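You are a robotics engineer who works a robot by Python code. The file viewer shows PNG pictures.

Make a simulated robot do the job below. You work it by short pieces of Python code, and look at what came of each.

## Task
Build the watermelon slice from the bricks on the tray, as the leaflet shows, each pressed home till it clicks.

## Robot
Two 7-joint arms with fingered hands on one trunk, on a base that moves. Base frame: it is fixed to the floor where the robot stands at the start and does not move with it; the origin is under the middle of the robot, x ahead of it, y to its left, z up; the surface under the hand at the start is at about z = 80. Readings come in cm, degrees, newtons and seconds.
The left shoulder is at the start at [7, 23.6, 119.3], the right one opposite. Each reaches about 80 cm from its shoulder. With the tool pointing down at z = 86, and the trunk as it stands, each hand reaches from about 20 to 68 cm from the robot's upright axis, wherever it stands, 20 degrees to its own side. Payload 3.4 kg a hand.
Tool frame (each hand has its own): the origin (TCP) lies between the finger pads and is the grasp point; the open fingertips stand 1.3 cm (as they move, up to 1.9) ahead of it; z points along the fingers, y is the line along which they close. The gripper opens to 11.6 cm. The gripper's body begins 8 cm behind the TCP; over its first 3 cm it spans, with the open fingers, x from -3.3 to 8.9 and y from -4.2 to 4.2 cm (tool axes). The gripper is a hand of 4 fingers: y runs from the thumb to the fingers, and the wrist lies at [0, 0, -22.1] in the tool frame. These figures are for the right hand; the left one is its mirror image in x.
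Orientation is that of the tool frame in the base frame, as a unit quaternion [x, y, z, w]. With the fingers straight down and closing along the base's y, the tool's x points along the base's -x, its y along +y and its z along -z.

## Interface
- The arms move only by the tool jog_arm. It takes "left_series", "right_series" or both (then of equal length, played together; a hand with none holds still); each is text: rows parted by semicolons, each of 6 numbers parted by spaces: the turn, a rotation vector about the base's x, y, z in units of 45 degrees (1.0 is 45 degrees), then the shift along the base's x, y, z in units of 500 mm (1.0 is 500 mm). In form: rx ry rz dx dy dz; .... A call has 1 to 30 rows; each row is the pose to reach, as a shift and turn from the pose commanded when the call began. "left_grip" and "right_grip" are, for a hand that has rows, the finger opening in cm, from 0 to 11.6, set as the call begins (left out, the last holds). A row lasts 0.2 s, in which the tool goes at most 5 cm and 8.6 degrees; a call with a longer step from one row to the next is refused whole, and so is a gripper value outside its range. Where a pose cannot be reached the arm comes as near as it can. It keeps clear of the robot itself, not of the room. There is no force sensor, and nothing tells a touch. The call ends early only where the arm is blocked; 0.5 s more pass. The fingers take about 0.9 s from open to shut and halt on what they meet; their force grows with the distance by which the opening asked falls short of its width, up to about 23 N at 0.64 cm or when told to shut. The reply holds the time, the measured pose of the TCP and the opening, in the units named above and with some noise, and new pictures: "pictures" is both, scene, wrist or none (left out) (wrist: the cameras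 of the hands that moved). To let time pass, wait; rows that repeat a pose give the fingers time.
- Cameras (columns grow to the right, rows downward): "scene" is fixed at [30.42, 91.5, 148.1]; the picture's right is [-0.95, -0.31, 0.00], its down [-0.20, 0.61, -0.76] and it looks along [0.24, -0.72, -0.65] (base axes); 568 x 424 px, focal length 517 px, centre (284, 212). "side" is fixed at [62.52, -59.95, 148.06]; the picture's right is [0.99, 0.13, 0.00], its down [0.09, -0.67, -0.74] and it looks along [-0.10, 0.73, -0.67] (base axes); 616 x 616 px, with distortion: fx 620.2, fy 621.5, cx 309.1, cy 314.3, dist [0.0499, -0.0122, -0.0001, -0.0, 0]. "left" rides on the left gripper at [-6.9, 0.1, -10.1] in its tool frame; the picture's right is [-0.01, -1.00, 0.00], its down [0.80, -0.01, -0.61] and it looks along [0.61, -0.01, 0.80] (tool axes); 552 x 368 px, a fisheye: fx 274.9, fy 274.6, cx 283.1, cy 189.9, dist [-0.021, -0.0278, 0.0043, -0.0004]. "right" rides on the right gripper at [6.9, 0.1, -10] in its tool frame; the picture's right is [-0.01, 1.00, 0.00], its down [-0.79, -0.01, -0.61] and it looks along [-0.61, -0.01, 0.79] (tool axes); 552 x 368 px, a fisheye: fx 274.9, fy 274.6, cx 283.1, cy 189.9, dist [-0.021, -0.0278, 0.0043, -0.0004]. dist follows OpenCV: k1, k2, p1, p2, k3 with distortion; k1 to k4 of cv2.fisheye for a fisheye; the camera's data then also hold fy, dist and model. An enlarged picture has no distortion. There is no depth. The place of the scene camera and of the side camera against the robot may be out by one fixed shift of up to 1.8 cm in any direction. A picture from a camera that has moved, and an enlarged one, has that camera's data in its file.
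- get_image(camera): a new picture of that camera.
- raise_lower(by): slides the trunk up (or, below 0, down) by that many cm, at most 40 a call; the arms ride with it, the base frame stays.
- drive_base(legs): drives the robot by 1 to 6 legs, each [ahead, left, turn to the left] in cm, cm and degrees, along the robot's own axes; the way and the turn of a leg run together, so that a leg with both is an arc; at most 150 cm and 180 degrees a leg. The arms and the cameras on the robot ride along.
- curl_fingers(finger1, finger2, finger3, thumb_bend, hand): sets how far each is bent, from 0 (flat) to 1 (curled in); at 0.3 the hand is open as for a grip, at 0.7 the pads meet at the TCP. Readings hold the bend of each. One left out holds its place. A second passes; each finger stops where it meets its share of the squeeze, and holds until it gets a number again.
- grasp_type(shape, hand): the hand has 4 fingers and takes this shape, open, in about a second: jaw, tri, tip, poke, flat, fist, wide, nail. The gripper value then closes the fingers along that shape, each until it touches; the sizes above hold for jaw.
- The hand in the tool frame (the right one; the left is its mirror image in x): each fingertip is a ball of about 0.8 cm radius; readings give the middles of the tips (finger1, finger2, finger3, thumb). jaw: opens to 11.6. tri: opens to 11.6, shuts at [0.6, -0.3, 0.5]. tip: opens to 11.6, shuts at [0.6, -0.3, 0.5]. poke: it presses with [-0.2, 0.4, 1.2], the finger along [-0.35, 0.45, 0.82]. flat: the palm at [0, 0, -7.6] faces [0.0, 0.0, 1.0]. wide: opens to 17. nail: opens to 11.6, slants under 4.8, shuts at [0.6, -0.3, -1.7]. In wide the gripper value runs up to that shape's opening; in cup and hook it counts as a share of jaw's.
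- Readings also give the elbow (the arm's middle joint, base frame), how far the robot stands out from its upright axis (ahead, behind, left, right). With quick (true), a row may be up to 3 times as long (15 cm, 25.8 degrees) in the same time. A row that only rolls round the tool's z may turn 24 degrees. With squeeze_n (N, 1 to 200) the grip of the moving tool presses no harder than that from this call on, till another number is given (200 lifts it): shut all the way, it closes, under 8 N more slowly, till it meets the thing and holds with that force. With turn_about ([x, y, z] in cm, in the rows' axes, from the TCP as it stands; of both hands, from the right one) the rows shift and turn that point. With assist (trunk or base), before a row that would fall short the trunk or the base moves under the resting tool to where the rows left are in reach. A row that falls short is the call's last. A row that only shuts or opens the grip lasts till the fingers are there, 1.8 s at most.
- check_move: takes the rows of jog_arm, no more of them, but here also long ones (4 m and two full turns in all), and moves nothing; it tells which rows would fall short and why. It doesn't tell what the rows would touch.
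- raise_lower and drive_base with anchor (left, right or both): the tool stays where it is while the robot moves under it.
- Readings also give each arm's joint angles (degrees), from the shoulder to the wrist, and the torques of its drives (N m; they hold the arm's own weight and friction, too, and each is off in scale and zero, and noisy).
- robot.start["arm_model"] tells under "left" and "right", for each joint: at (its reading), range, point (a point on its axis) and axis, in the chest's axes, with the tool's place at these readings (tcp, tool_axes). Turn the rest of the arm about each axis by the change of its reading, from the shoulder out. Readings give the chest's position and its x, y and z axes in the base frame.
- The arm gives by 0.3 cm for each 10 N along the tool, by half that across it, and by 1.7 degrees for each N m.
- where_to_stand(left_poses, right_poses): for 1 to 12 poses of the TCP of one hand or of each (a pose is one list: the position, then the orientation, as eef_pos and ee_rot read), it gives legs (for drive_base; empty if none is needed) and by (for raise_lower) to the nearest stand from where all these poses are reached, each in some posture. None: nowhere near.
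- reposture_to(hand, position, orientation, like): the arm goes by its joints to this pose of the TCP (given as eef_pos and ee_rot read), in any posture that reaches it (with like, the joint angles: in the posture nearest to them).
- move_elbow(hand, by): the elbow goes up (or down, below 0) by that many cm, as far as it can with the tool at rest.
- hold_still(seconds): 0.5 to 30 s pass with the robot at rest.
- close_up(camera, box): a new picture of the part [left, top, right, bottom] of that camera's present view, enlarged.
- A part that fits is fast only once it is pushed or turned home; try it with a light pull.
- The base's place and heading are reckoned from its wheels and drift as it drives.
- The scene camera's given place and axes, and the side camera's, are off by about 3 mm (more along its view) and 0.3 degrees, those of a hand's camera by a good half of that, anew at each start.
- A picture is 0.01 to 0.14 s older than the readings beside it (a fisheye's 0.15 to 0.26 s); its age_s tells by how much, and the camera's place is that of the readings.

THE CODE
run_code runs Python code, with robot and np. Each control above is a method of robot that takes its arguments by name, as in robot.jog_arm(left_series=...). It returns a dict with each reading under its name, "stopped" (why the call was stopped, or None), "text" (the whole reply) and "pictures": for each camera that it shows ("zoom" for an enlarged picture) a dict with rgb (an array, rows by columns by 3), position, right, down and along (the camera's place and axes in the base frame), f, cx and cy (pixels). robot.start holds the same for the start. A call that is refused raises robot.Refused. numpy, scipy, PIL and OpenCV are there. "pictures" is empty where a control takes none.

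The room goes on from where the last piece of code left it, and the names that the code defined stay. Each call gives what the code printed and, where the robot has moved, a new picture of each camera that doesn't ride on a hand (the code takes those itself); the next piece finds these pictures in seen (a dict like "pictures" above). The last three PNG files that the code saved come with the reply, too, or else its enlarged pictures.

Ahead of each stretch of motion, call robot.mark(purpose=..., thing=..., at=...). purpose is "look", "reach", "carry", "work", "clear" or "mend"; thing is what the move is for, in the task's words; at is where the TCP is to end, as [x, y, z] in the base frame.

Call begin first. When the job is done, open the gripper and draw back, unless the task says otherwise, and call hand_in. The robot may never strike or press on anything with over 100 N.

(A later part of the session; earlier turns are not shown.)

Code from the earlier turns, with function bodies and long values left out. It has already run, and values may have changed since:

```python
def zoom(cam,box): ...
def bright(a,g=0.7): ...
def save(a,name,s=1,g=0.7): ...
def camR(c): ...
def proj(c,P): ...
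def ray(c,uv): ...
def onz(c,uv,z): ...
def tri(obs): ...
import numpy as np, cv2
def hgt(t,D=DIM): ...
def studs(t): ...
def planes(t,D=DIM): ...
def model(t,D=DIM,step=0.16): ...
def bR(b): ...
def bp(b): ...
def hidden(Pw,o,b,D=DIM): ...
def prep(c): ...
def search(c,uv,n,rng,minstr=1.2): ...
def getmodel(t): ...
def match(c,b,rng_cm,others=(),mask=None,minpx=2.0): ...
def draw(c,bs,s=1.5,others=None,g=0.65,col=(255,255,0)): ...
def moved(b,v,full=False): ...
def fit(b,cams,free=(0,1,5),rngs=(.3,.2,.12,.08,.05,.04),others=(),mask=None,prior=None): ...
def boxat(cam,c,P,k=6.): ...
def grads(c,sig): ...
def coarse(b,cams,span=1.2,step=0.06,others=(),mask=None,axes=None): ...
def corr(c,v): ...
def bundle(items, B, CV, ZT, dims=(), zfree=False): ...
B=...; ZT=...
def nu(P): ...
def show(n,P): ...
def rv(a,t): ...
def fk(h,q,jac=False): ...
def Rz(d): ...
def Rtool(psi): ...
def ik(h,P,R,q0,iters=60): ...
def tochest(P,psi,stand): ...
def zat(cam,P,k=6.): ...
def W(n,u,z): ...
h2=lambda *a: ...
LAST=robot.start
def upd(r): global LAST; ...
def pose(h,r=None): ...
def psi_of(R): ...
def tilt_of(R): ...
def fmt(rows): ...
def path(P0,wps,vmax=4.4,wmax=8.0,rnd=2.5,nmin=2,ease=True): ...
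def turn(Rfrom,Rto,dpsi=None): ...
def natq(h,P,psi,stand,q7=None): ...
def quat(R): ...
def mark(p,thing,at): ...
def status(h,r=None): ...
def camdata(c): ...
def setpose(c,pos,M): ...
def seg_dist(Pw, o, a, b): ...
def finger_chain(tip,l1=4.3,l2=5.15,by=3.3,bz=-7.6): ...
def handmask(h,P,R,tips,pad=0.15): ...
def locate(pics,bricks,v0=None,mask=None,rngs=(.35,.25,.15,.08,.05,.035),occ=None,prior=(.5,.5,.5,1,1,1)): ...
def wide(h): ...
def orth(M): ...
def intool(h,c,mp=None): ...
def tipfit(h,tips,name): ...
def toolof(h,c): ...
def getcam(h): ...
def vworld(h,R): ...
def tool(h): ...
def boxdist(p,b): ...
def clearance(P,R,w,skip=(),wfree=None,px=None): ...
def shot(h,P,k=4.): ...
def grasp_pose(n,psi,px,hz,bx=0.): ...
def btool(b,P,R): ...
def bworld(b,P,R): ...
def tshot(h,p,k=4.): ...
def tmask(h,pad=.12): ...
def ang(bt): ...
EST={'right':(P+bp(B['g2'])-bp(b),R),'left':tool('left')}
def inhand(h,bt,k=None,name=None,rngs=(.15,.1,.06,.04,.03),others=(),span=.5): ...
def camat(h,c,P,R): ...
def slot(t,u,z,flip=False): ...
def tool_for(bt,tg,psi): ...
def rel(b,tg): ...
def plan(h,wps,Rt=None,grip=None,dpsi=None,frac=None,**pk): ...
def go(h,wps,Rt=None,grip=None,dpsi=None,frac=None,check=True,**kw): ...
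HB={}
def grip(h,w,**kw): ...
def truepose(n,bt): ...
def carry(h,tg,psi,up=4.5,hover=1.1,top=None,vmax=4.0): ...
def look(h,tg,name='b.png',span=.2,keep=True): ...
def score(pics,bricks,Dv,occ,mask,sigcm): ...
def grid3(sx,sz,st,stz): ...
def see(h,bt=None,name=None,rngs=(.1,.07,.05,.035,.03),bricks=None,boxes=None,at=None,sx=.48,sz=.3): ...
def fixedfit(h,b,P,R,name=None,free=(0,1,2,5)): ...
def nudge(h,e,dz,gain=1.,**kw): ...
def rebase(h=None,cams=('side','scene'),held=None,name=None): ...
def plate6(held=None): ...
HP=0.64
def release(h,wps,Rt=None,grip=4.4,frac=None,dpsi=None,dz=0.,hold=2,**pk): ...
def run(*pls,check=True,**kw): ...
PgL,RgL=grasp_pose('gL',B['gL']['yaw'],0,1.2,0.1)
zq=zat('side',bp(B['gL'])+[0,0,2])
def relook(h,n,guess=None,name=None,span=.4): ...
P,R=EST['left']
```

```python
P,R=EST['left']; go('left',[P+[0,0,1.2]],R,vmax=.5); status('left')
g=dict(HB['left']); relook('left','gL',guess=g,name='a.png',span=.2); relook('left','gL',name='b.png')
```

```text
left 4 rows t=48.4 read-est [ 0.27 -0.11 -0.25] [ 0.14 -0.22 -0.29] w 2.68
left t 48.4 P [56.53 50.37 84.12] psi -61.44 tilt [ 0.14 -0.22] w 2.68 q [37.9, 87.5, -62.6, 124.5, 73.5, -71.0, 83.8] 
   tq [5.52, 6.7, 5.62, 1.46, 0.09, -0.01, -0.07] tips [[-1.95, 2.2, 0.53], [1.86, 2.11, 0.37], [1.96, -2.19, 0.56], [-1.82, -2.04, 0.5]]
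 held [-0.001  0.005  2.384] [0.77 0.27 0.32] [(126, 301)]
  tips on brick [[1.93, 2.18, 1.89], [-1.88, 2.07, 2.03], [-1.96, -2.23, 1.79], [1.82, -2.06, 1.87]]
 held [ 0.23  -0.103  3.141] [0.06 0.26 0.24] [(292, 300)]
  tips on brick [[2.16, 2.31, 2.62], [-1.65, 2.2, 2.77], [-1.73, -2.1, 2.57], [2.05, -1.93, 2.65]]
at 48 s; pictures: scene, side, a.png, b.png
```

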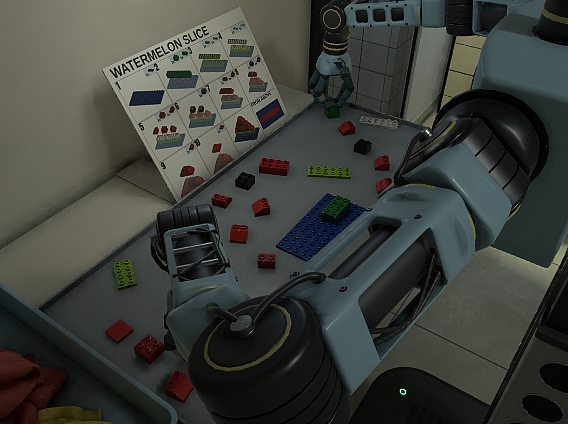

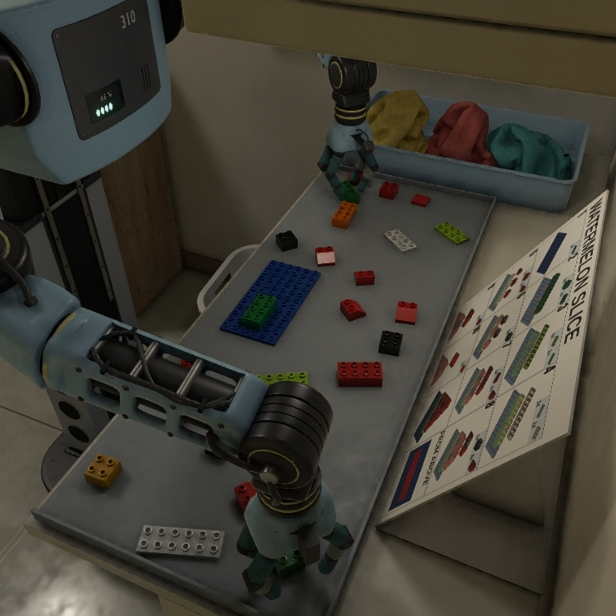

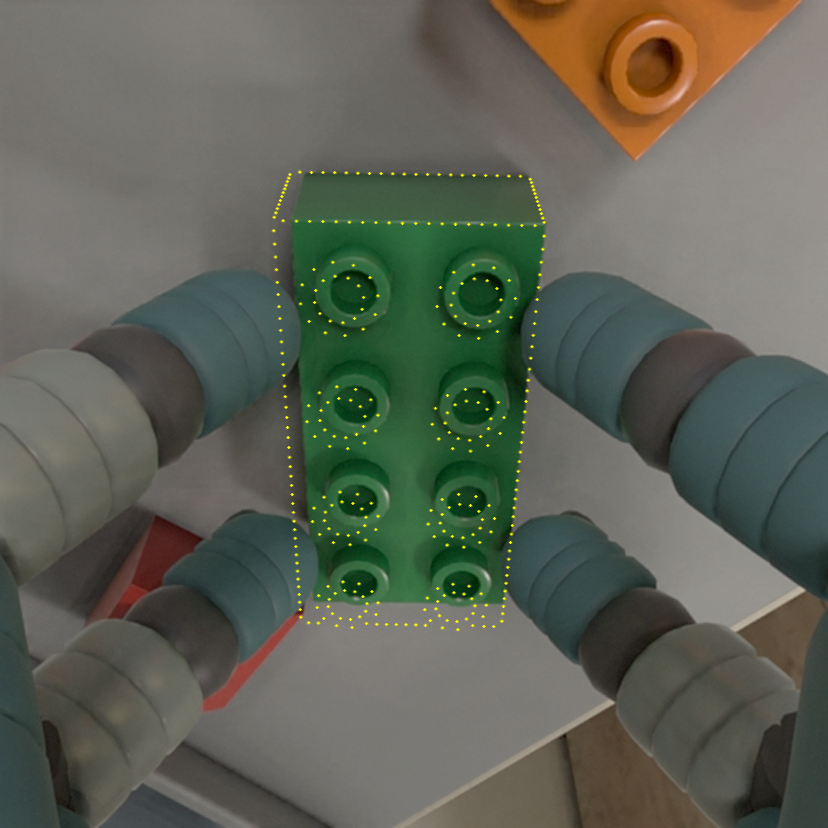

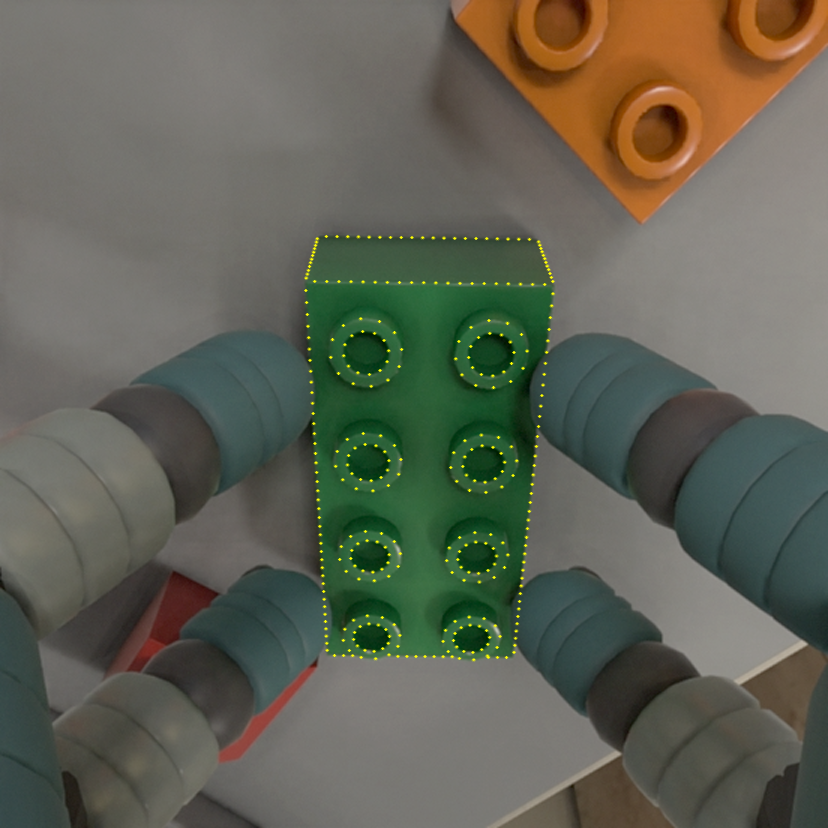

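```python
P,R=EST['left']; b=HB['left']
d=R@(bp(b)-np.array([0.1,0,0.5+0.88]))
go('left',[P,P+d],R,grip=4.0,vmax=.8,nmin=4,rnd=0); status('left')
g=dict(b); g.update(x=.1,y=0,z=1.38); relook('left','gL',guess=g)
grip('left',0,squeeze_n=3); status('left'); print(LAST['left_bend'])
relook('left','gL',guess=HB['left'],name='a.png')
```

```text
left 4 rows t=49.5 read-est [ 0.38 -0.15 -0.27] [ 0.26 -0.02 -0.29] w 3.98
left t 49.5 P [56.49 50.4  82.33] psi -61.44 tilt [ 0.26 -0.02] w 3.98 q [36.3, 86.1, -63.8, 122.9, 71.3, -69.1, 84.1] 
   tq [5.08, 6.04, 5.38, 1.52, -0.08, 0.11, 0.04] tips [[-1.93, 2.9, 0.56], [1.92, 2.77, 0.56], [1.88, -2.85, 0.56], [-1.86, -2.88, 0.5]]
 held [ 0.01  -0.025  1.665] [-0.02  0.15  0.31] [(341, 346)]
  tips on brick [[1.92, 2.94, 1.11], [-1.93, 2.78, 1.1], [-1.86, -2.83, 1.1], [1.88, -2.84, 1.17]]
left grip 0 -> 1.69 t 50.7 [[-1.86, 2.03, 0.61], [1.89, 2.15, 0.66], [1.84, -1.9, 0.61], [-1.88, -2.05, 0.58]]
left t 50.7 P [56.49 50.38 82.82] psi -61.59 tilt [ 0.04 -0.16] w 1.69 q [36.6, 86.4, -63.5, 123.2, 71.7, -69.3, 84.0] 
   tq [3.01, 5.37, 3.1, 0.61, -0.07, 0.13, 0.02] tips [[-1.86, 2.03, 0.61], [1.89, 2.15, 0.66], [1.84, -1.9, 0.61], [-1.88, -2.05, 0.58]]
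[0.61, 0.61, 0.62, 0.64]
 held [ 0.068 -0.009  1.948] [0.22 0.31 0.82] [(308, 314)]
  tips on brick [[1.89, 2.06, 1.36], [-1.86, 2.13, 1.29], [-1.75, -1.92, 1.32], [1.97, -2.02, 1.37]]
at 51 s; pictures: scene, side, a.png
```

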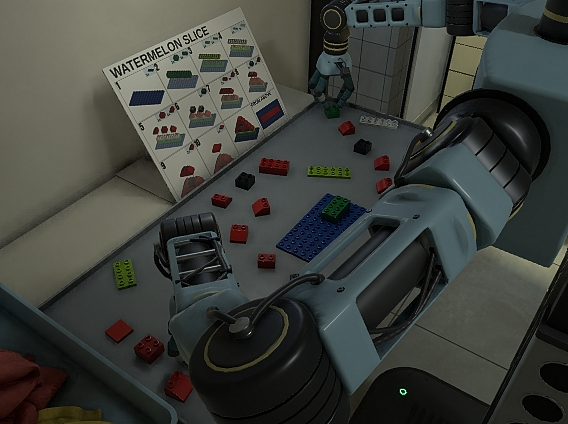

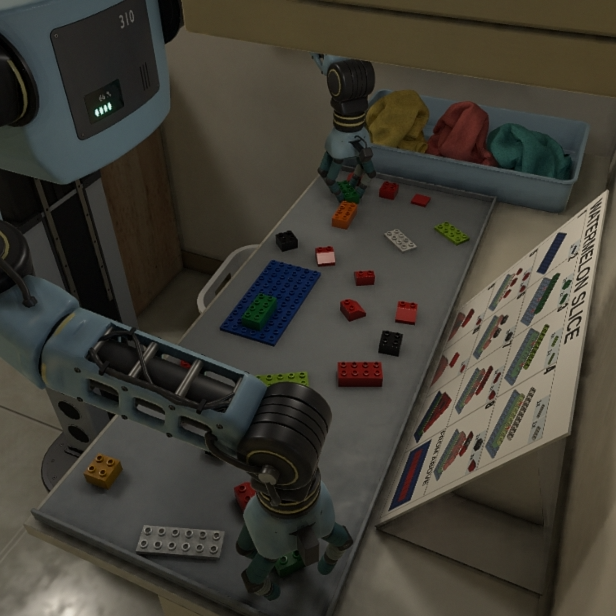

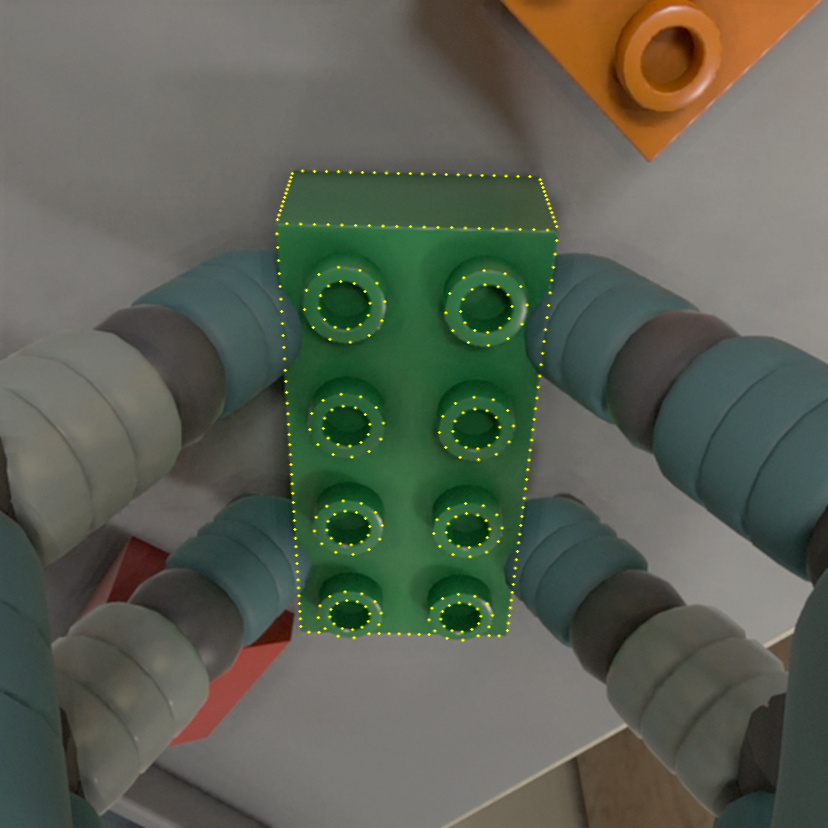

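```python
mark('carry','green 2x4 brick',bp(slot('b4',4.8,HP))+[0,0,1.8])
P,R=EST['left']; go('left',[P+[0,0,1.5]],R,vmax=.6); status('left'); print(LAST['left_bend'])
relook('left','gL',guess=HB['left'],name='a.png',span=.2)
```

```text
left 4 rows t=52.1 read-est [ 0.22 -0.12 -0.1 ] [ 0.16  0.04 -0.35] w 1.87
left t 52.1 P [56.33 50.43 84.  ] psi -61.49 tilt [0.16 0.04] w 1.87 q [37.3, 87.7, -62.5, 124.6, 73.3, -70.5, 83.8] 
   tq [5.8, 5.86, 5.58, 1.28, 0.05, -0.06, -0.03] tips [[-1.92, 1.96, 0.49], [1.81, 1.97, 0.59], [1.88, -1.78, 0.51], [-1.77, -1.7, 0.57]]
[0.62, 0.62, 0.63, 0.64]
 held [0.063 0.048 1.912] [ 0.13  0.3  -0.29] [(289, 304)]
  tips on brick [[1.99, 1.9, 1.44], [-1.74, 1.93, 1.32], [-1.83, -1.82, 1.39], [1.82, -1.76, 1.35]]
at 52 s; pictures: scene, side, a.png
```

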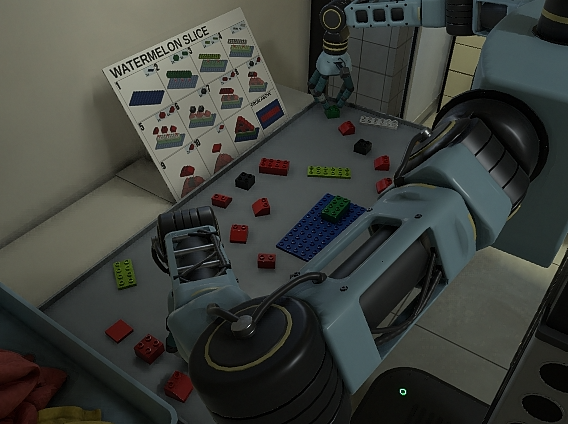

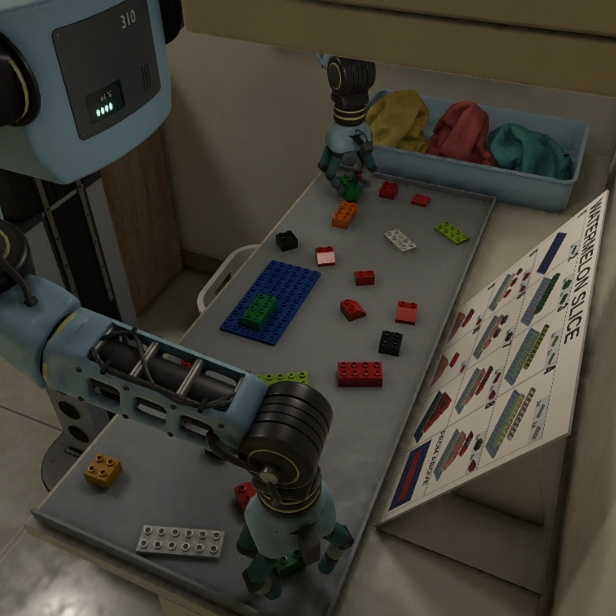

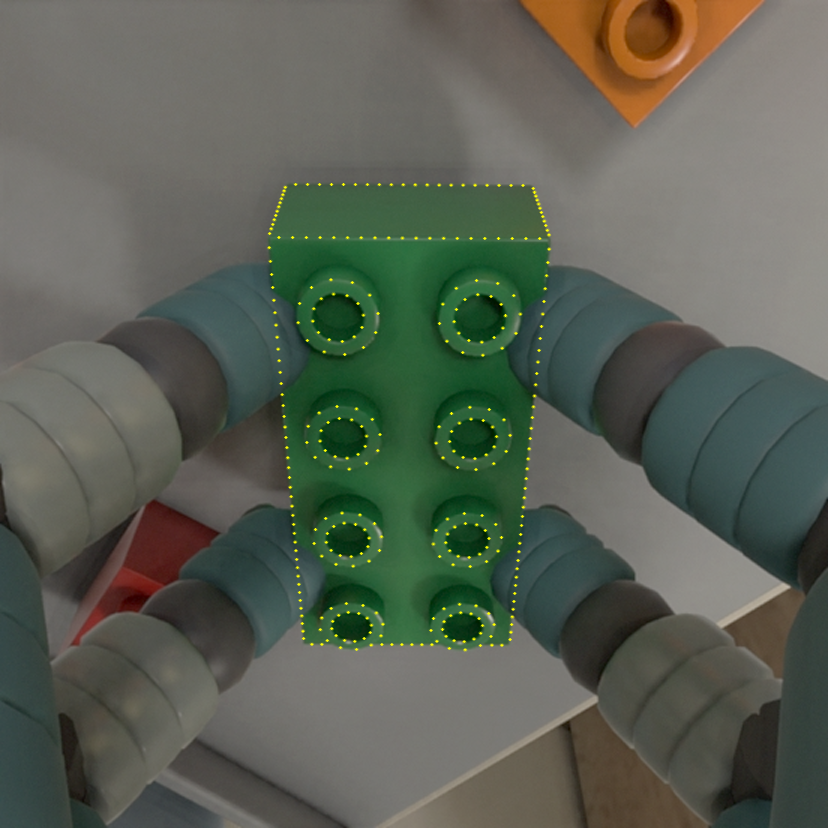

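```python
del B['gL']
def refit(n,cams=('side',),span=.5,mask=None):
    zs_=[zat(c,bp(B[n])+[0,0,1]) for c in cams]; b=fit(coarse(B[n],zs_,span=span,mask=mask),zs_,rngs=(.15,.1,.06,.04),mask=mask)
    print(n,'moved',(bp(b)-bp(B[n])).round(2),round(b['yaw']-B[n]['yaw'],2),b['q']); B[n].update(x=b['x'],y=b['y'],yaw=b['yaw'])
relook('right','g2',span=.8); b=HB['right']; P,R=EST['right']
bw=bworld(b,P,R); B['g2'].update(x=bw['x'],y=bw['y'],yaw=bw['yaw'])
d=R@(bp(b)-np.array([1.9,0,0.5+1.2]))
mark('mend','green 2x2 brick',P+d)
go('right',[P,P+d],R,grip=4.2,vmax=.8,nmin=4,rnd=0); status('right')
g=dict(b); g.update(x=1.9,y=0,z=1.7); relook('right','g2',guess=g)
r=upd(robot.curl_fingers(hand='right',finger1=0.68,thumb_bend=0.68)); status('right'); print(r['right_bend'])
relook('right','g2',guess=HB['right'],name='a.png',span=.7)
```

```text
held [2.006 0.112 3.18 ] [ 0.37 -0.18 -0.13] [(181, 186)]
  tips on brick [[1.83, -0.15, 2.69], [2.89, -3.87, 2.74], [-3.13, -3.95, 2.64], [-2.05, -0.19, 2.57]]
right 4 rows t=53.2 read-est [-0.09 -0.03  0.03] [ 0.29 -0.42 -0.2 ] w 4.06
right t 53.2 P [ 57.29 -28.84  82.6 ] psi -57.39 tilt [ 0.29 -0.42] w 4.06 q [72.3, 45.2, -87.0, 50.7, 86.6, -74.4, -43.1] 
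   tq [9.16, 1.53, 2.37, -0.1, -0.17, 0.31, 0.21] tips [[1.89, 2.88, 0.54], [-1.85, 3.03, 0.45], [-1.88, -2.86, 0.57], [1.79, -2.94, 0.49]]
 held [1.919 0.098 1.725] [ 0.12 -0.22 -0.25] [(215, 220)]
  tips on brick [[2.78, -0.05, 1.19], [2.91, -3.79, 1.27], [-2.98, -3.79, 1.13], [-3.04, -0.12, 1.23]]
right t 54.5 P [ 57.22 -28.76  82.66] psi -57.39 tilt [ 0.15 -0.21] w 2.48 q [72.4, 45.2, -86.9, 50.8, 86.6, -74.5, -43.1] 
   tq [9.01, 0.82, 2.04, 0.38, 0.08, 0.45, 0.17] tips [[1.9, 2.47, 0.72], [-1.85, 3.03, 0.45], [-1.88, -2.86, 0.57], [1.79, -1.46, 0.62]]
[0.58, 0.55, 0.55, 0.67]
 held [1.861 0.351 1.755] [ 0.39 -0.22  0.2 ] [(201, 206)]
  tips on brick [[2.11, 0.04, 1.05], [2.68, -3.71, 1.31], [-3.21, -3.76, 1.15], [-1.82, -0.08, 1.12]]
at 55 s; pictures: scene, side, a.png
```

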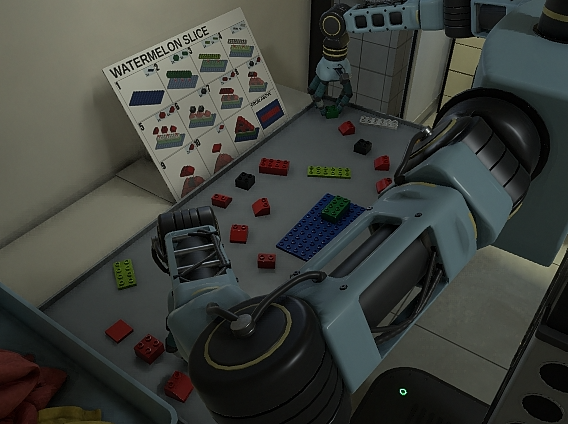

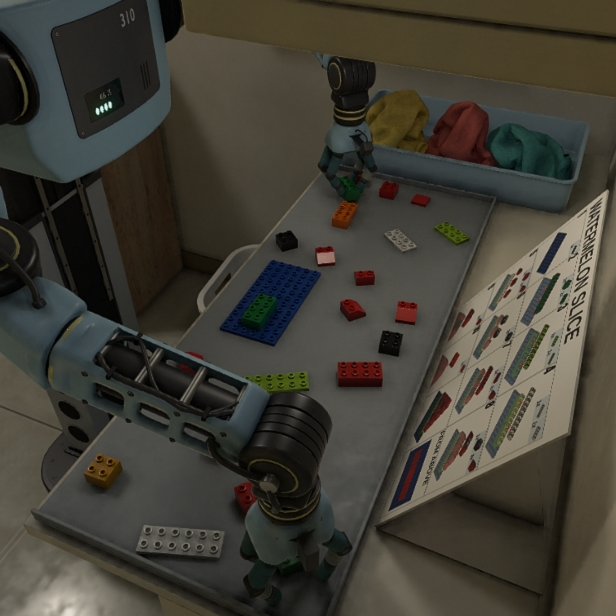

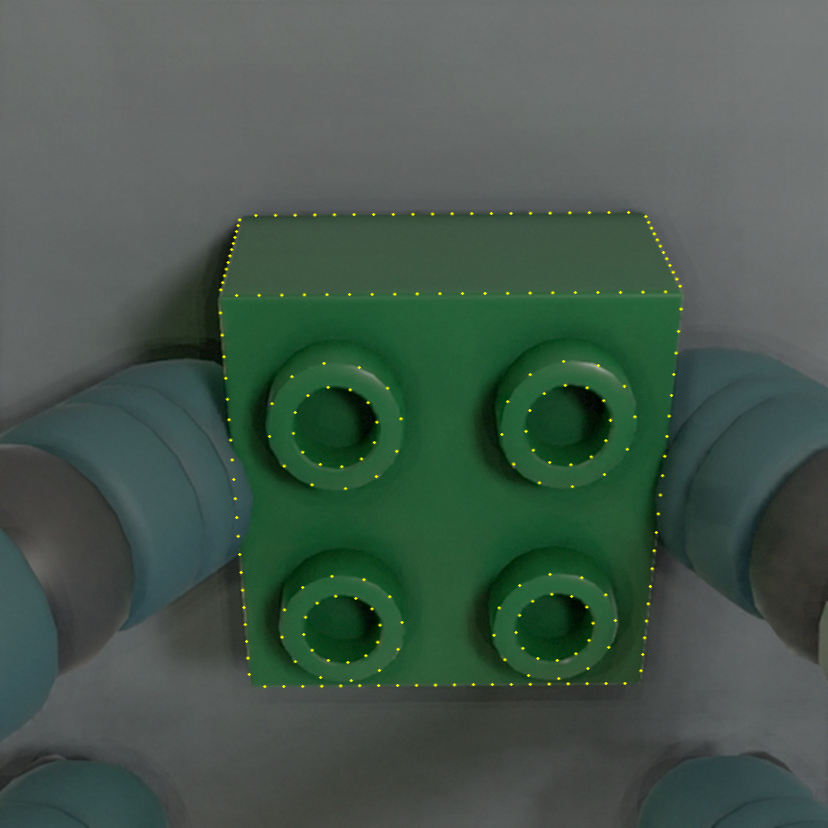

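```python
r=upd(robot.hold_still(seconds=0.5)); status('right'); print(r['right_bend'])
relook('right','g2',guess=HB['right'],name='a.png',span=.5)
status('left'); relook('left','g2',guess=HB['left'],span=0)
```

```text
right t 56.4 P [ 57.2  -28.8   82.66] psi -57.23 tilt [ 0.39 -0.48] w 2.47 q [72.4, 45.3, -86.9, 50.8, 86.7, -74.5, -43.1] 
   tq [8.4, 1.12, 1.89, 0.76, -0.04, 0.37, 0.19] tips [[1.8, 2.69, 0.58], [-1.85, 3.03, 0.45], [-1.88, -2.86, 0.57], [1.78, -1.3, 0.51]]
[0.57, 0.55, 0.55, 0.68]
 held [1.891 0.677 1.71 ] [ 0.61 -0.35 -0.47] [(201, 205)]
  tips on brick [[2.0, -0.11, 1.15], [2.31, -3.77, 1.26], [-3.58, -3.75, 1.08], [-1.99, -0.1, 1.18]]
left t 56.4 P [56.39 50.35 84.1 ] psi -61.59 tilt [ 0.14 -0.22] w 1.87 q [37.3, 87.4, -62.5, 124.4, 73.1, -70.5, 83.8] 
   tq [3.27, 7.2, 3.49, 0.19, -0.12, -0.74, 0.04] tips [[-1.91, 2.05, 0.57], [1.84, 1.54, 0.42], [1.91, -1.4, 0.41], [-1.83, -1.77, 0.45]]
 held [-0.072 -0.01   2.289] [ 0.87 -6.79 -0.62] [(106, 252)]
  tips on brick [[2.05, 2.01, 1.52], [-1.66, 1.54, 2.1], [-1.76, -1.4, 2.08], [1.94, -1.81, 1.59]]
at 56 s; pictures: scene, side, a.png
```

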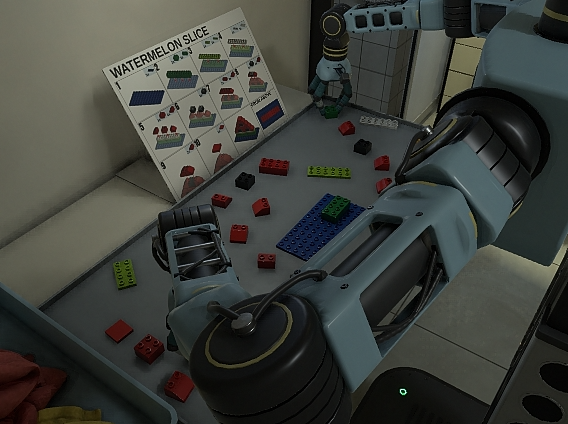

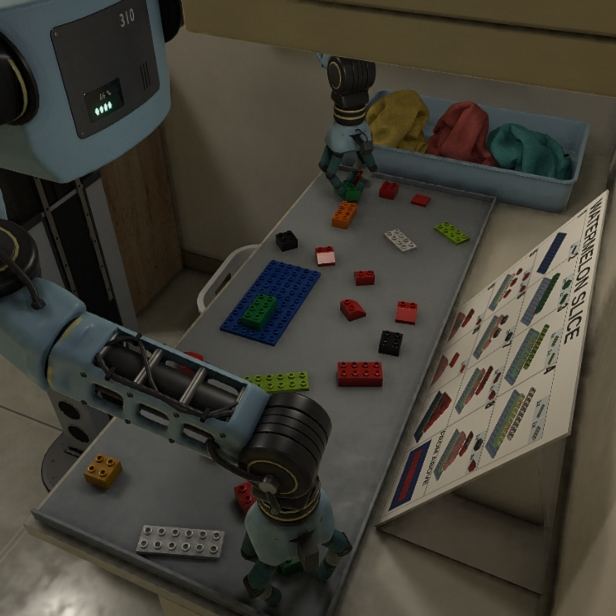

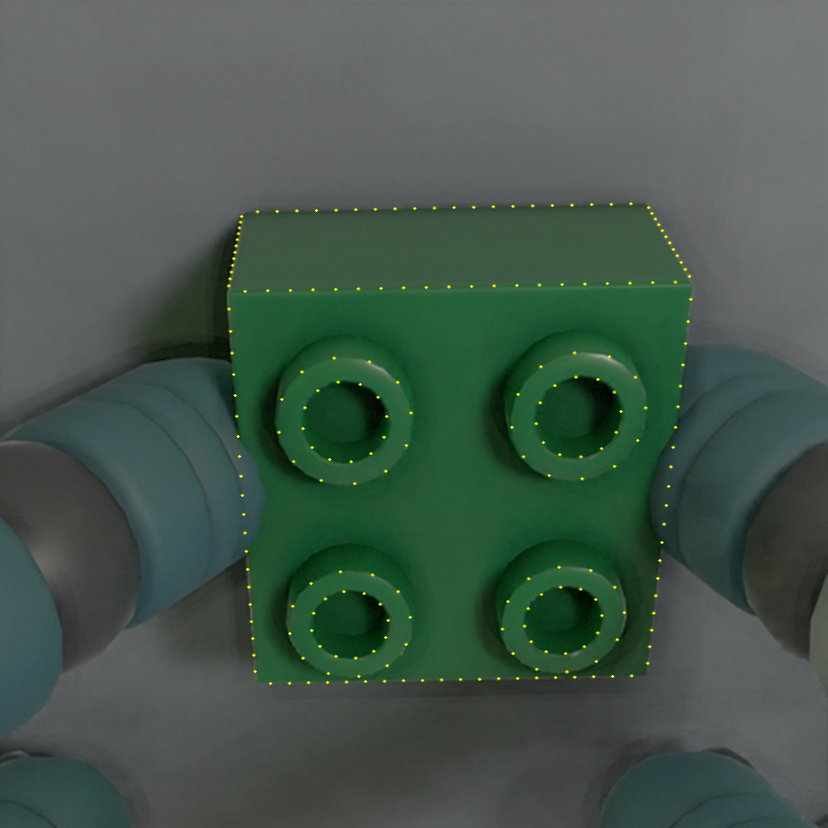

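```python
zq=zat('side',EST['left'][0]+[0,0,-1]); save(zq['rgb'],'a.png',2,.5)
z=tshot('left',[0,0,1],2.4); save(z['rgb'],'b.png',2)
```

```text
at 56 s; pictures: a.png, b.png
```

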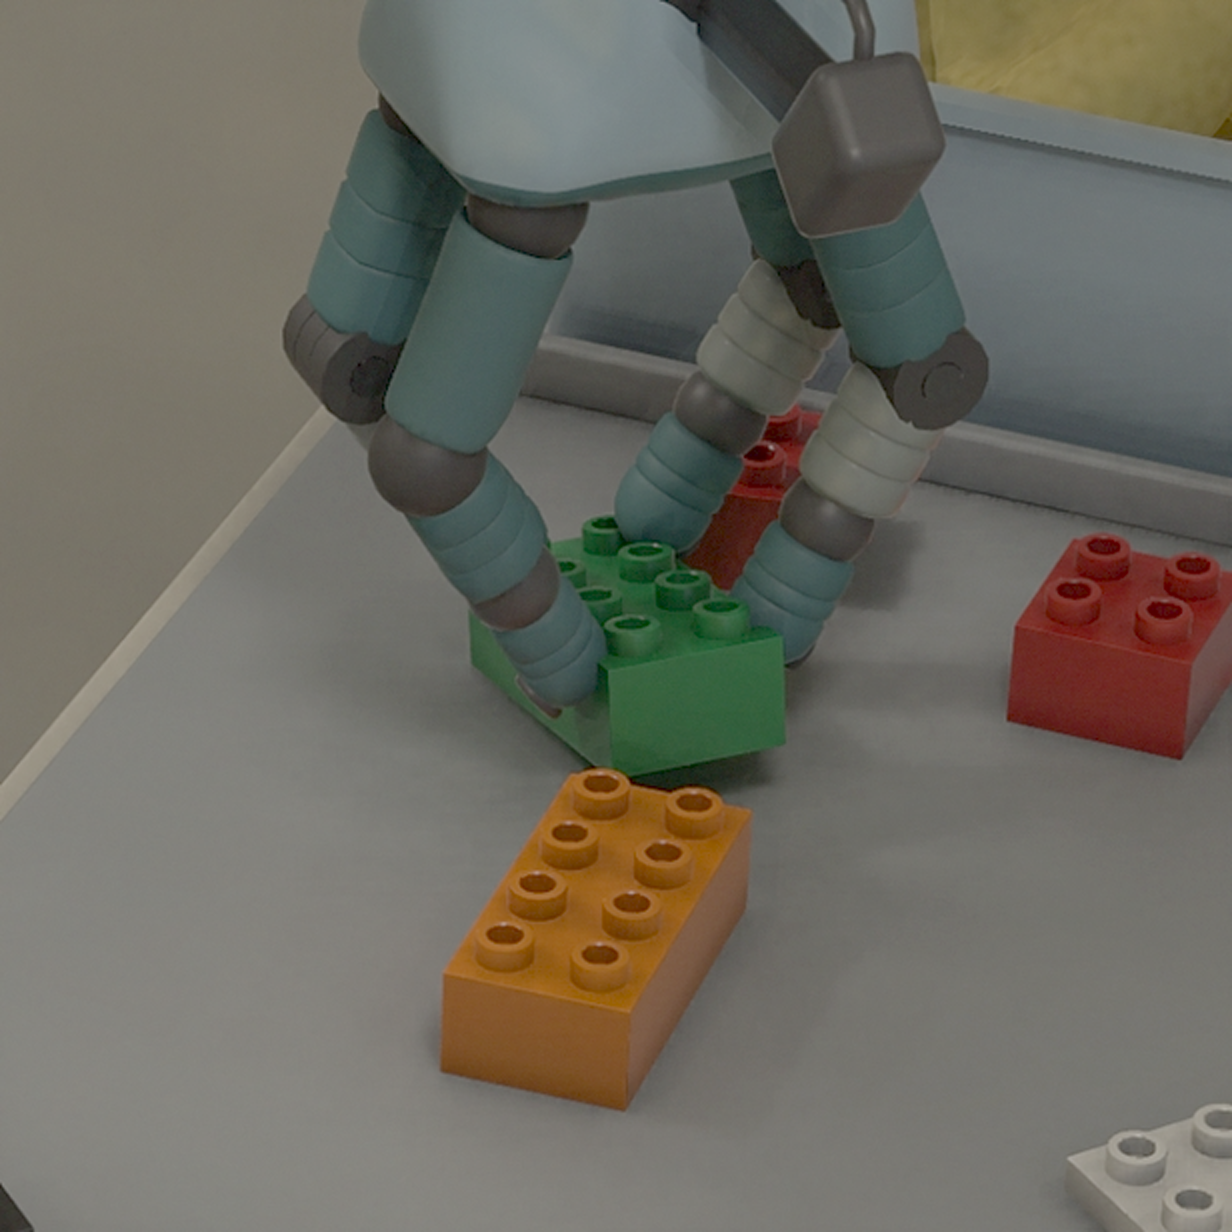

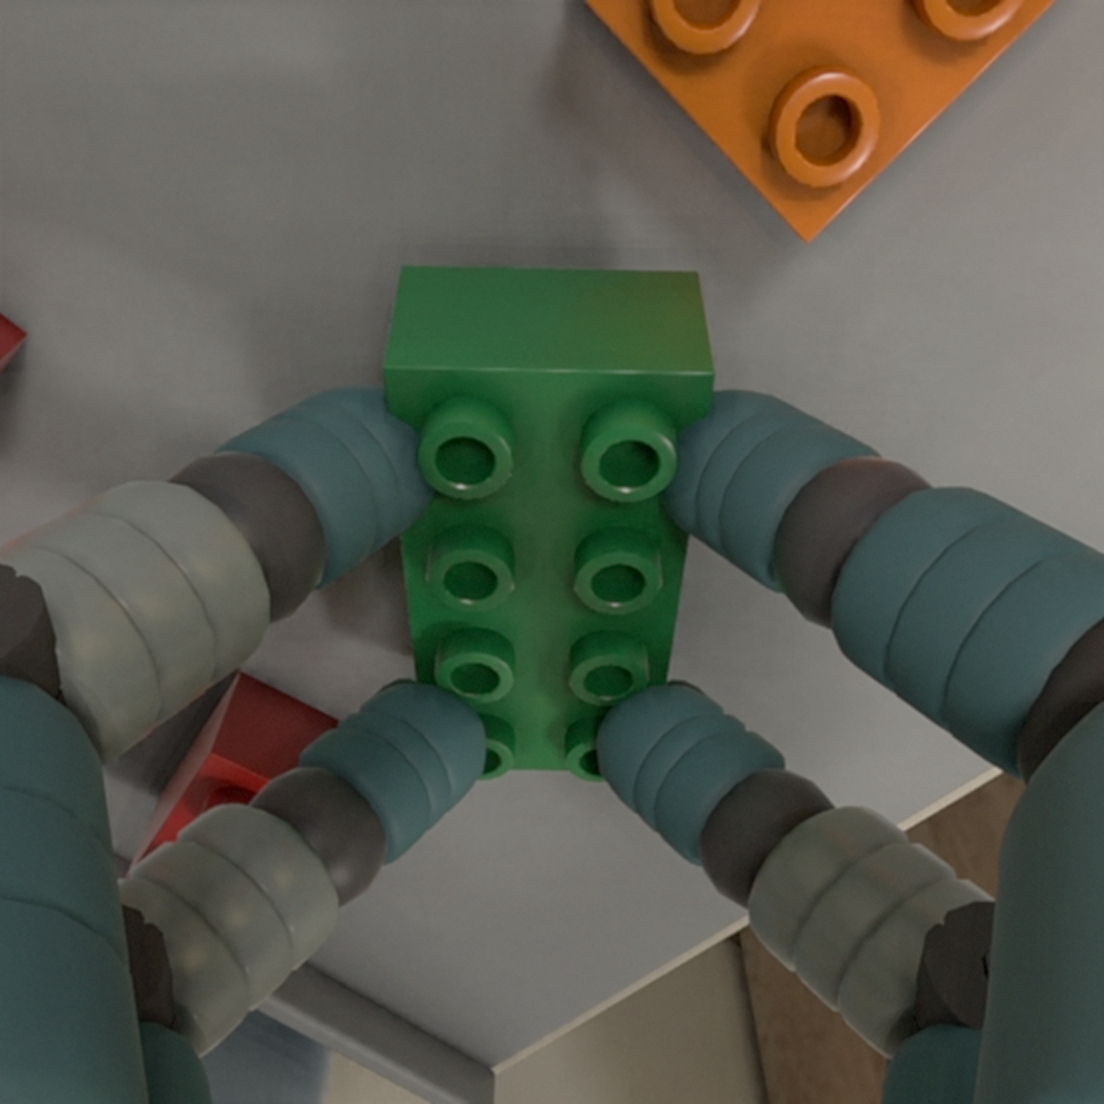

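```python
B['gL']=dict(t='b4',x=56.28,y=50.59,z=ZT,yaw=-61.1)
mark('mend','green 2x4 brick',PgL)
grip('left',4.4)
relook('left','gL',span=.8,name='a.png'); status('left'); status('right')
```

```text
left grip 4.4 -> 4.24 t 57.5 [[-1.94, 2.94, 0.49], [1.94, 3.04, 0.5], [1.94, -3.01, 0.56], [-1.93, -3.02, 0.5]]
 held [-0.539 -0.016  3.086] [0.08 0.14 1.05] [(341, 350)]
  tips on brick [[1.34, 2.98, 2.6], [-2.54, 3.01, 2.58], [-2.43, -3.04, 2.52], [1.44, -2.98, 2.59]]
left t 57.5 P [56.38 50.54 83.91] psi -61.44 tilt [ 0.04 -0.16] w 4.24 q [37.1, 87.5, -62.7, 124.3, 73.0, -70.3, 83.8] 
   tq [5.55, 5.78, 5.73, 1.03, 0.02, -0.02, -0.03] tips [[-1.94, 2.94, 0.49], [1.94, 3.04, 0.5], [1.94, -3.01, 0.56], [-1.93, -3.02, 0.5]]
right t 57.5 P [ 57.16 -28.79  82.74] psi -57.23 tilt [ 0.35 -0.32] w 2.47 q [72.4, 45.3, -86.9, 50.9, 86.7, -74.5, -43.1] 
   tq [8.64, 1.23, 1.76, 0.48, -0.07, 0.37, 0.17] tips [[1.8, 2.69, 0.58], [-1.85, 3.03, 0.45], [-1.88, -2.86, 0.57], [1.78, -1.3, 0.51]]
at 58 s; pictures: scene, side, a.png
```

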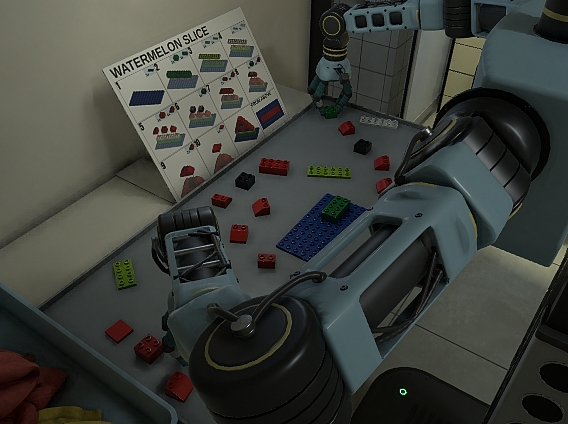

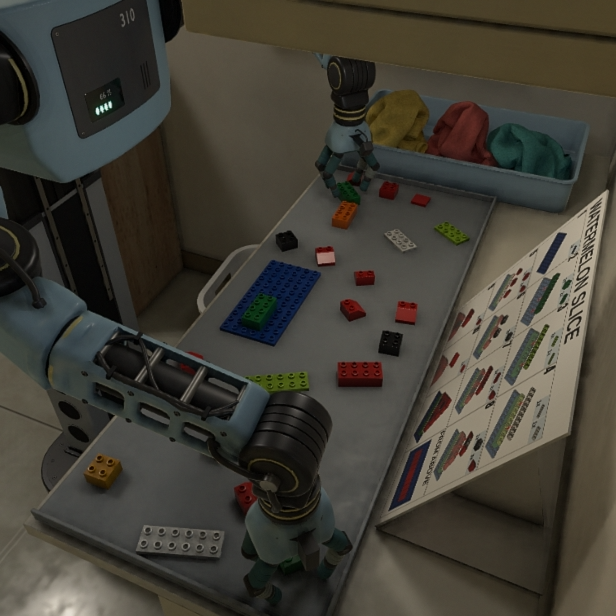

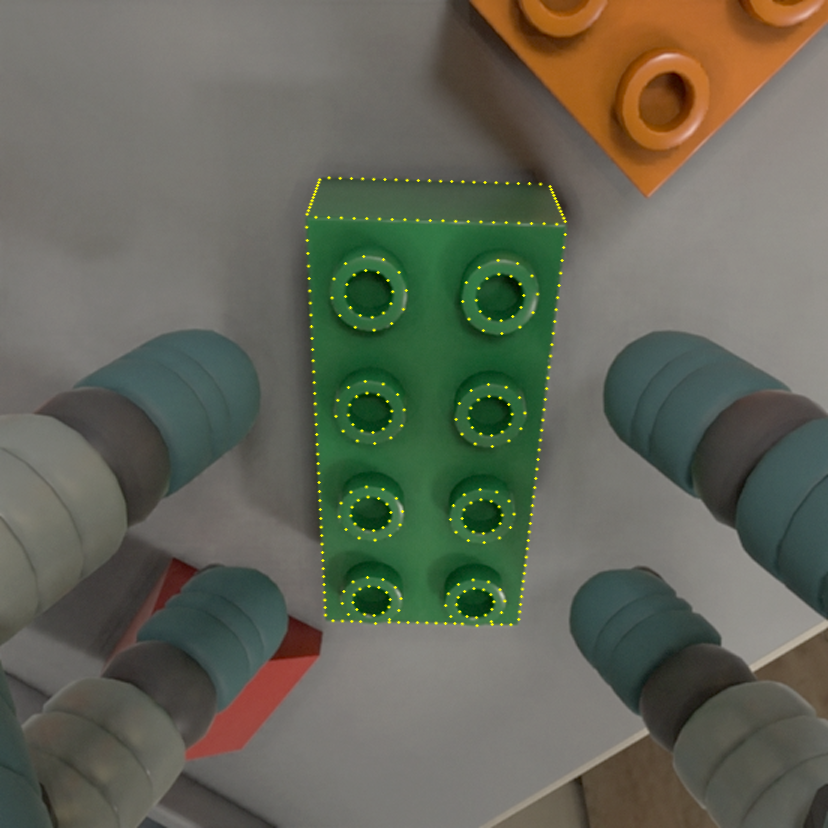

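```python
P,R=EST['left']; b=HB['left']
bw=bworld(b,P,R); B['gL'].update(x=bw['x'],y=bw['y'],yaw=bw['yaw'])
d=R@(bp(b)-np.array([-0.1,0,0.5+0.6])); R2=Rz(-1.0)@R
print(clearance(P+d,R2,4.4,skip=['gL']))
go('left',[P+d*[1,1,.4],P+d],R2,vmax=.7); status('left')
g=dict(b); g.update(x=-.1,y=0,z=1.3,R=Rz(-1)@b['R']); relook('left','gL',guess=g,name='a.png')
```

```text
[('sH', 0.45), ('or', 0.85), ('r2', 1.16)]
left 5 rows t=59.1 read-est [ 0.23 -0.08  0.09] [0.   0.   0.14] w 4.31
left t 59.1 P [56.54 50.08 82.21] psi -62.01 tilt [0. 0.] w 4.31 q [35.9, 84.6, -63.6, 121.8, 70.8, -69.3, 83.6] 
   tq [4.75, 5.57, 4.56, 1.04, -0.13, 0.19, -0.02] tips [[-1.94, 2.94, 0.49], [1.94, 3.04, 0.5], [1.94, -3.01, 0.56], [-1.93, -3.02, 0.5]]
 held [-0.044  0.072  1.303] [-0.02  0.2   0.53] [(338, 346)]
  tips on brick [[1.87, 2.89, 0.82], [-2.01, 2.95, 0.79], [-1.96, -3.1, 0.74], [1.91, -3.07, 0.81]]
at 59 s; pictures: scene, side, a.png
```

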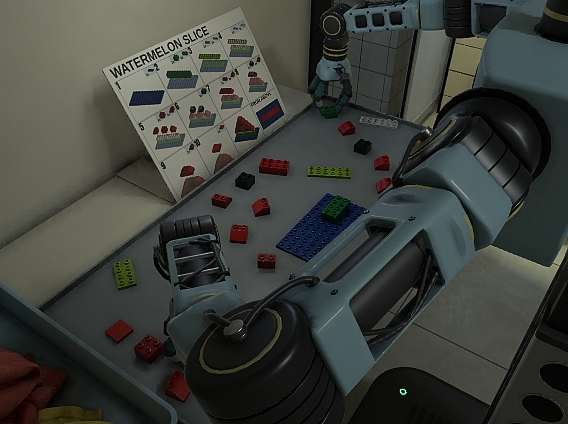

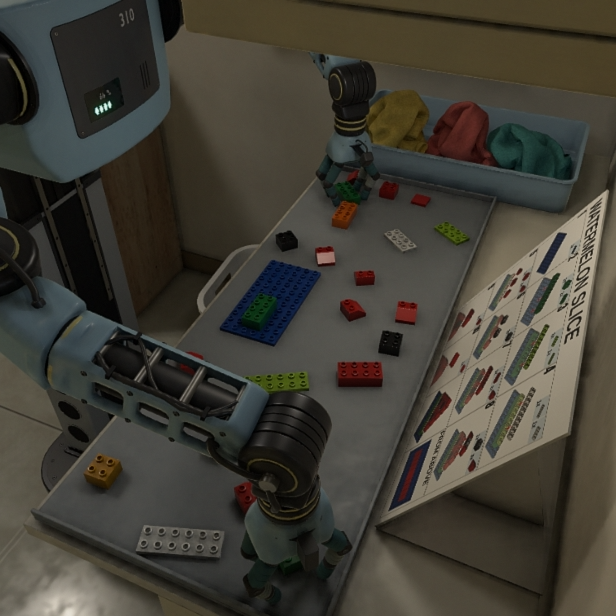

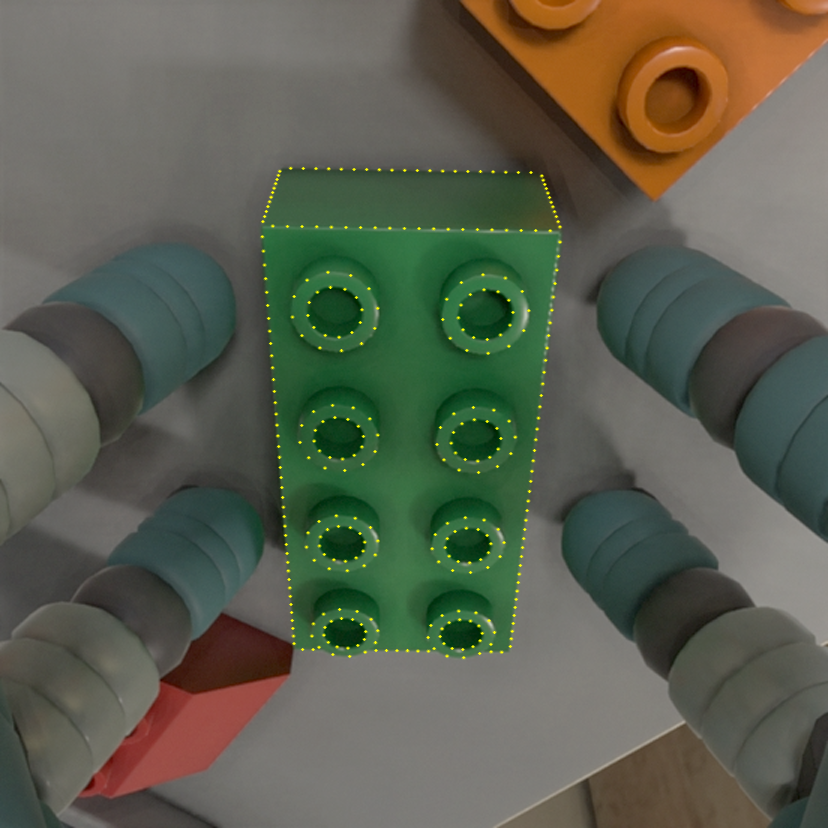

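```python
P,R=EST['left']
r=upd(robot.jog_arm(left_series=fmt([(np.zeros(3),np.array([0,0,.2]))]),left_grip=0,squeeze_n=7)); EST['left']=(P+[0,0,.2],R)
status('left'); print(LAST['left_bend']); relook('left','gL',guess=HB['left'],span=.3)
r=upd(robot.hold_still(seconds=0.6)); status('left'); print(LAST['left_bend']); relook('left','gL',guess=HB['left'],name='a.png',span=.3)
```

```text
left t 60.0 P [56.54 50.03 82.26] psi -62.10 tilt [-0.16 -0.04] w 2.6 q [35.9, 84.7, -63.6, 122.1, 70.7, -69.4, 83.8] 
   tq [4.72, 6.27, 4.43, 1.18, -0.01, 0.1, 0.05] tips [[-1.92, 2.38, 0.45], [1.96, 2.32, 0.47], [1.89, -2.16, 0.53], [-1.91, -2.1, 0.6]]
[0.6, 0.6, 0.6, 0.62]
 held [0.013 0.047 1.321] [0.02 0.19 0.51] [(340, 346)]
  tips on brick [[1.91, 2.35, 0.88], [-1.97, 2.26, 0.85], [-1.86, -2.22, 0.78], [1.94, -2.13, 0.73]]
left t 60.7 P [56.47 50.01 82.6 ] psi -61.85 tilt [ 0.1  -0.06] w 1.74 q [36.1, 84.8, -63.4, 122.2, 70.8, -69.7, 83.9] 
   tq [3.59, 4.88, 3.32, 0.72, -0.16, 0.17, -0.02] tips [[-1.9, 2.19, 0.51], [1.86, 2.11, 0.55], [1.91, -1.86, 0.48], [-1.88, -1.76, 0.53]]
[0.6, 0.61, 0.62, 0.65]
 held [0.008 0.093 1.608] [ 0.28  0.17 -2.38] [(309, 319)]
  tips on brick [[1.99, 2.01, 1.11], [-1.77, 2.09, 1.06], [-1.98, -1.88, 1.11], [1.81, -1.94, 1.07]]
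at 61 s; pictures: scene, side, a.png
```

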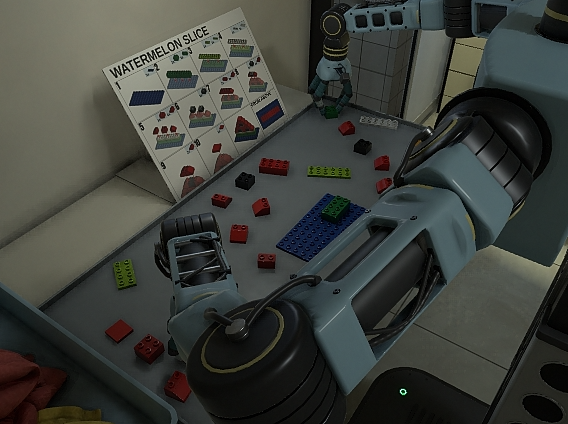

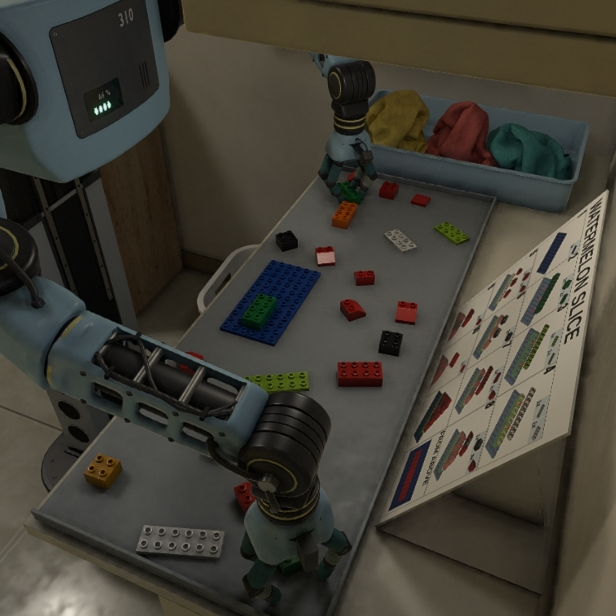

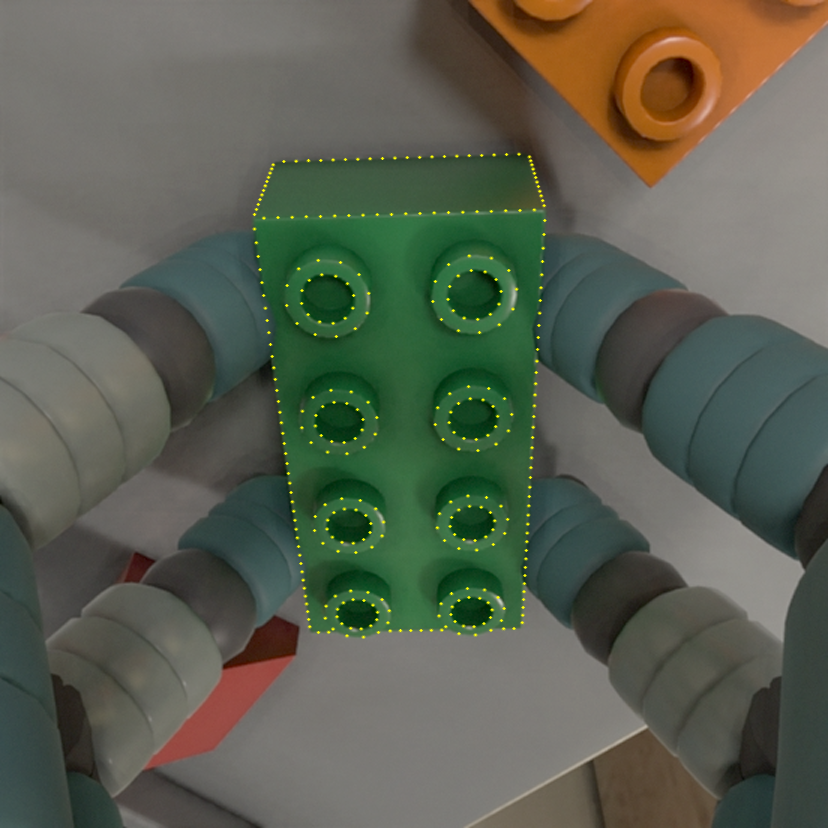

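```python
mark('mend','green 2x2 brick',EST['right'][0])
grip('right',0,squeeze_n=12); status('right'); print(LAST['right_bend'])
relook('right','g2',guess=HB['right'],name='a.png',span=.8)
status('left'); relook('left','gL',guess=HB['left'],span=.2)
z=tshot('right',[0,0,1],2.4); save(z['rgb'],'b.png',1.5)
```

```text
right grip 0 -> 1.74 t 61.6 [[1.94, 2.87, 0.5], [-1.94, 1.86, 0.49], [-1.86, -1.73, 0.5], [1.78, -1.35, 0.48]]
right t 61.6 P [ 57.16 -28.93  82.74] psi -57.23 tilt [ 0.35 -0.32] w 1.74 q [72.4, 45.1, -86.9, 50.5, 86.7, -74.6, -43.2] 
   tq [8.52, 1.32, 1.72, 0.84, 0.0, 0.4, 0.12] tips [[1.94, 2.87, 0.5], [-1.94, 1.86, 0.49], [-1.86, -1.73, 0.5], [1.78, -1.35, 0.48]]
[0.56, 0.63, 0.63, 0.67]
 held [1.879 0.622 1.789] [ 0.56 -0.33 -0.34] [(202, 206)]
  tips on brick [[2.24, 0.04, 1.31], [1.2, -3.83, 1.29], [-2.39, -3.73, 1.24], [-1.99, -0.09, 1.29]]
left t 61.6 P [56.5  50.02 82.56] psi -61.85 tilt [ 0.2  -0.12] w 1.83 q [36.1, 84.7, -63.4, 122.3, 70.7, -69.7, 84.1] 
   tq [2.91, 4.99, 2.96, 0.43, -0.22, 0.44, -0.15] tips [[-1.92, 2.13, 0.44], [1.89, 1.99, 0.49], [1.91, -1.72, 0.48], [-1.92, -1.64, 0.51]]
 held [0.002 0.11  1.587] [ 0.24  0.11 -2.63] [(303, 312)]
  tips on brick [[2.01, 1.93, 1.16], [-1.8, 1.96, 1.1], [-1.99, -1.75, 1.1], [1.84, -1.84, 1.07]]
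at 62 s; pictures: scene, side, a.png, b.png
```

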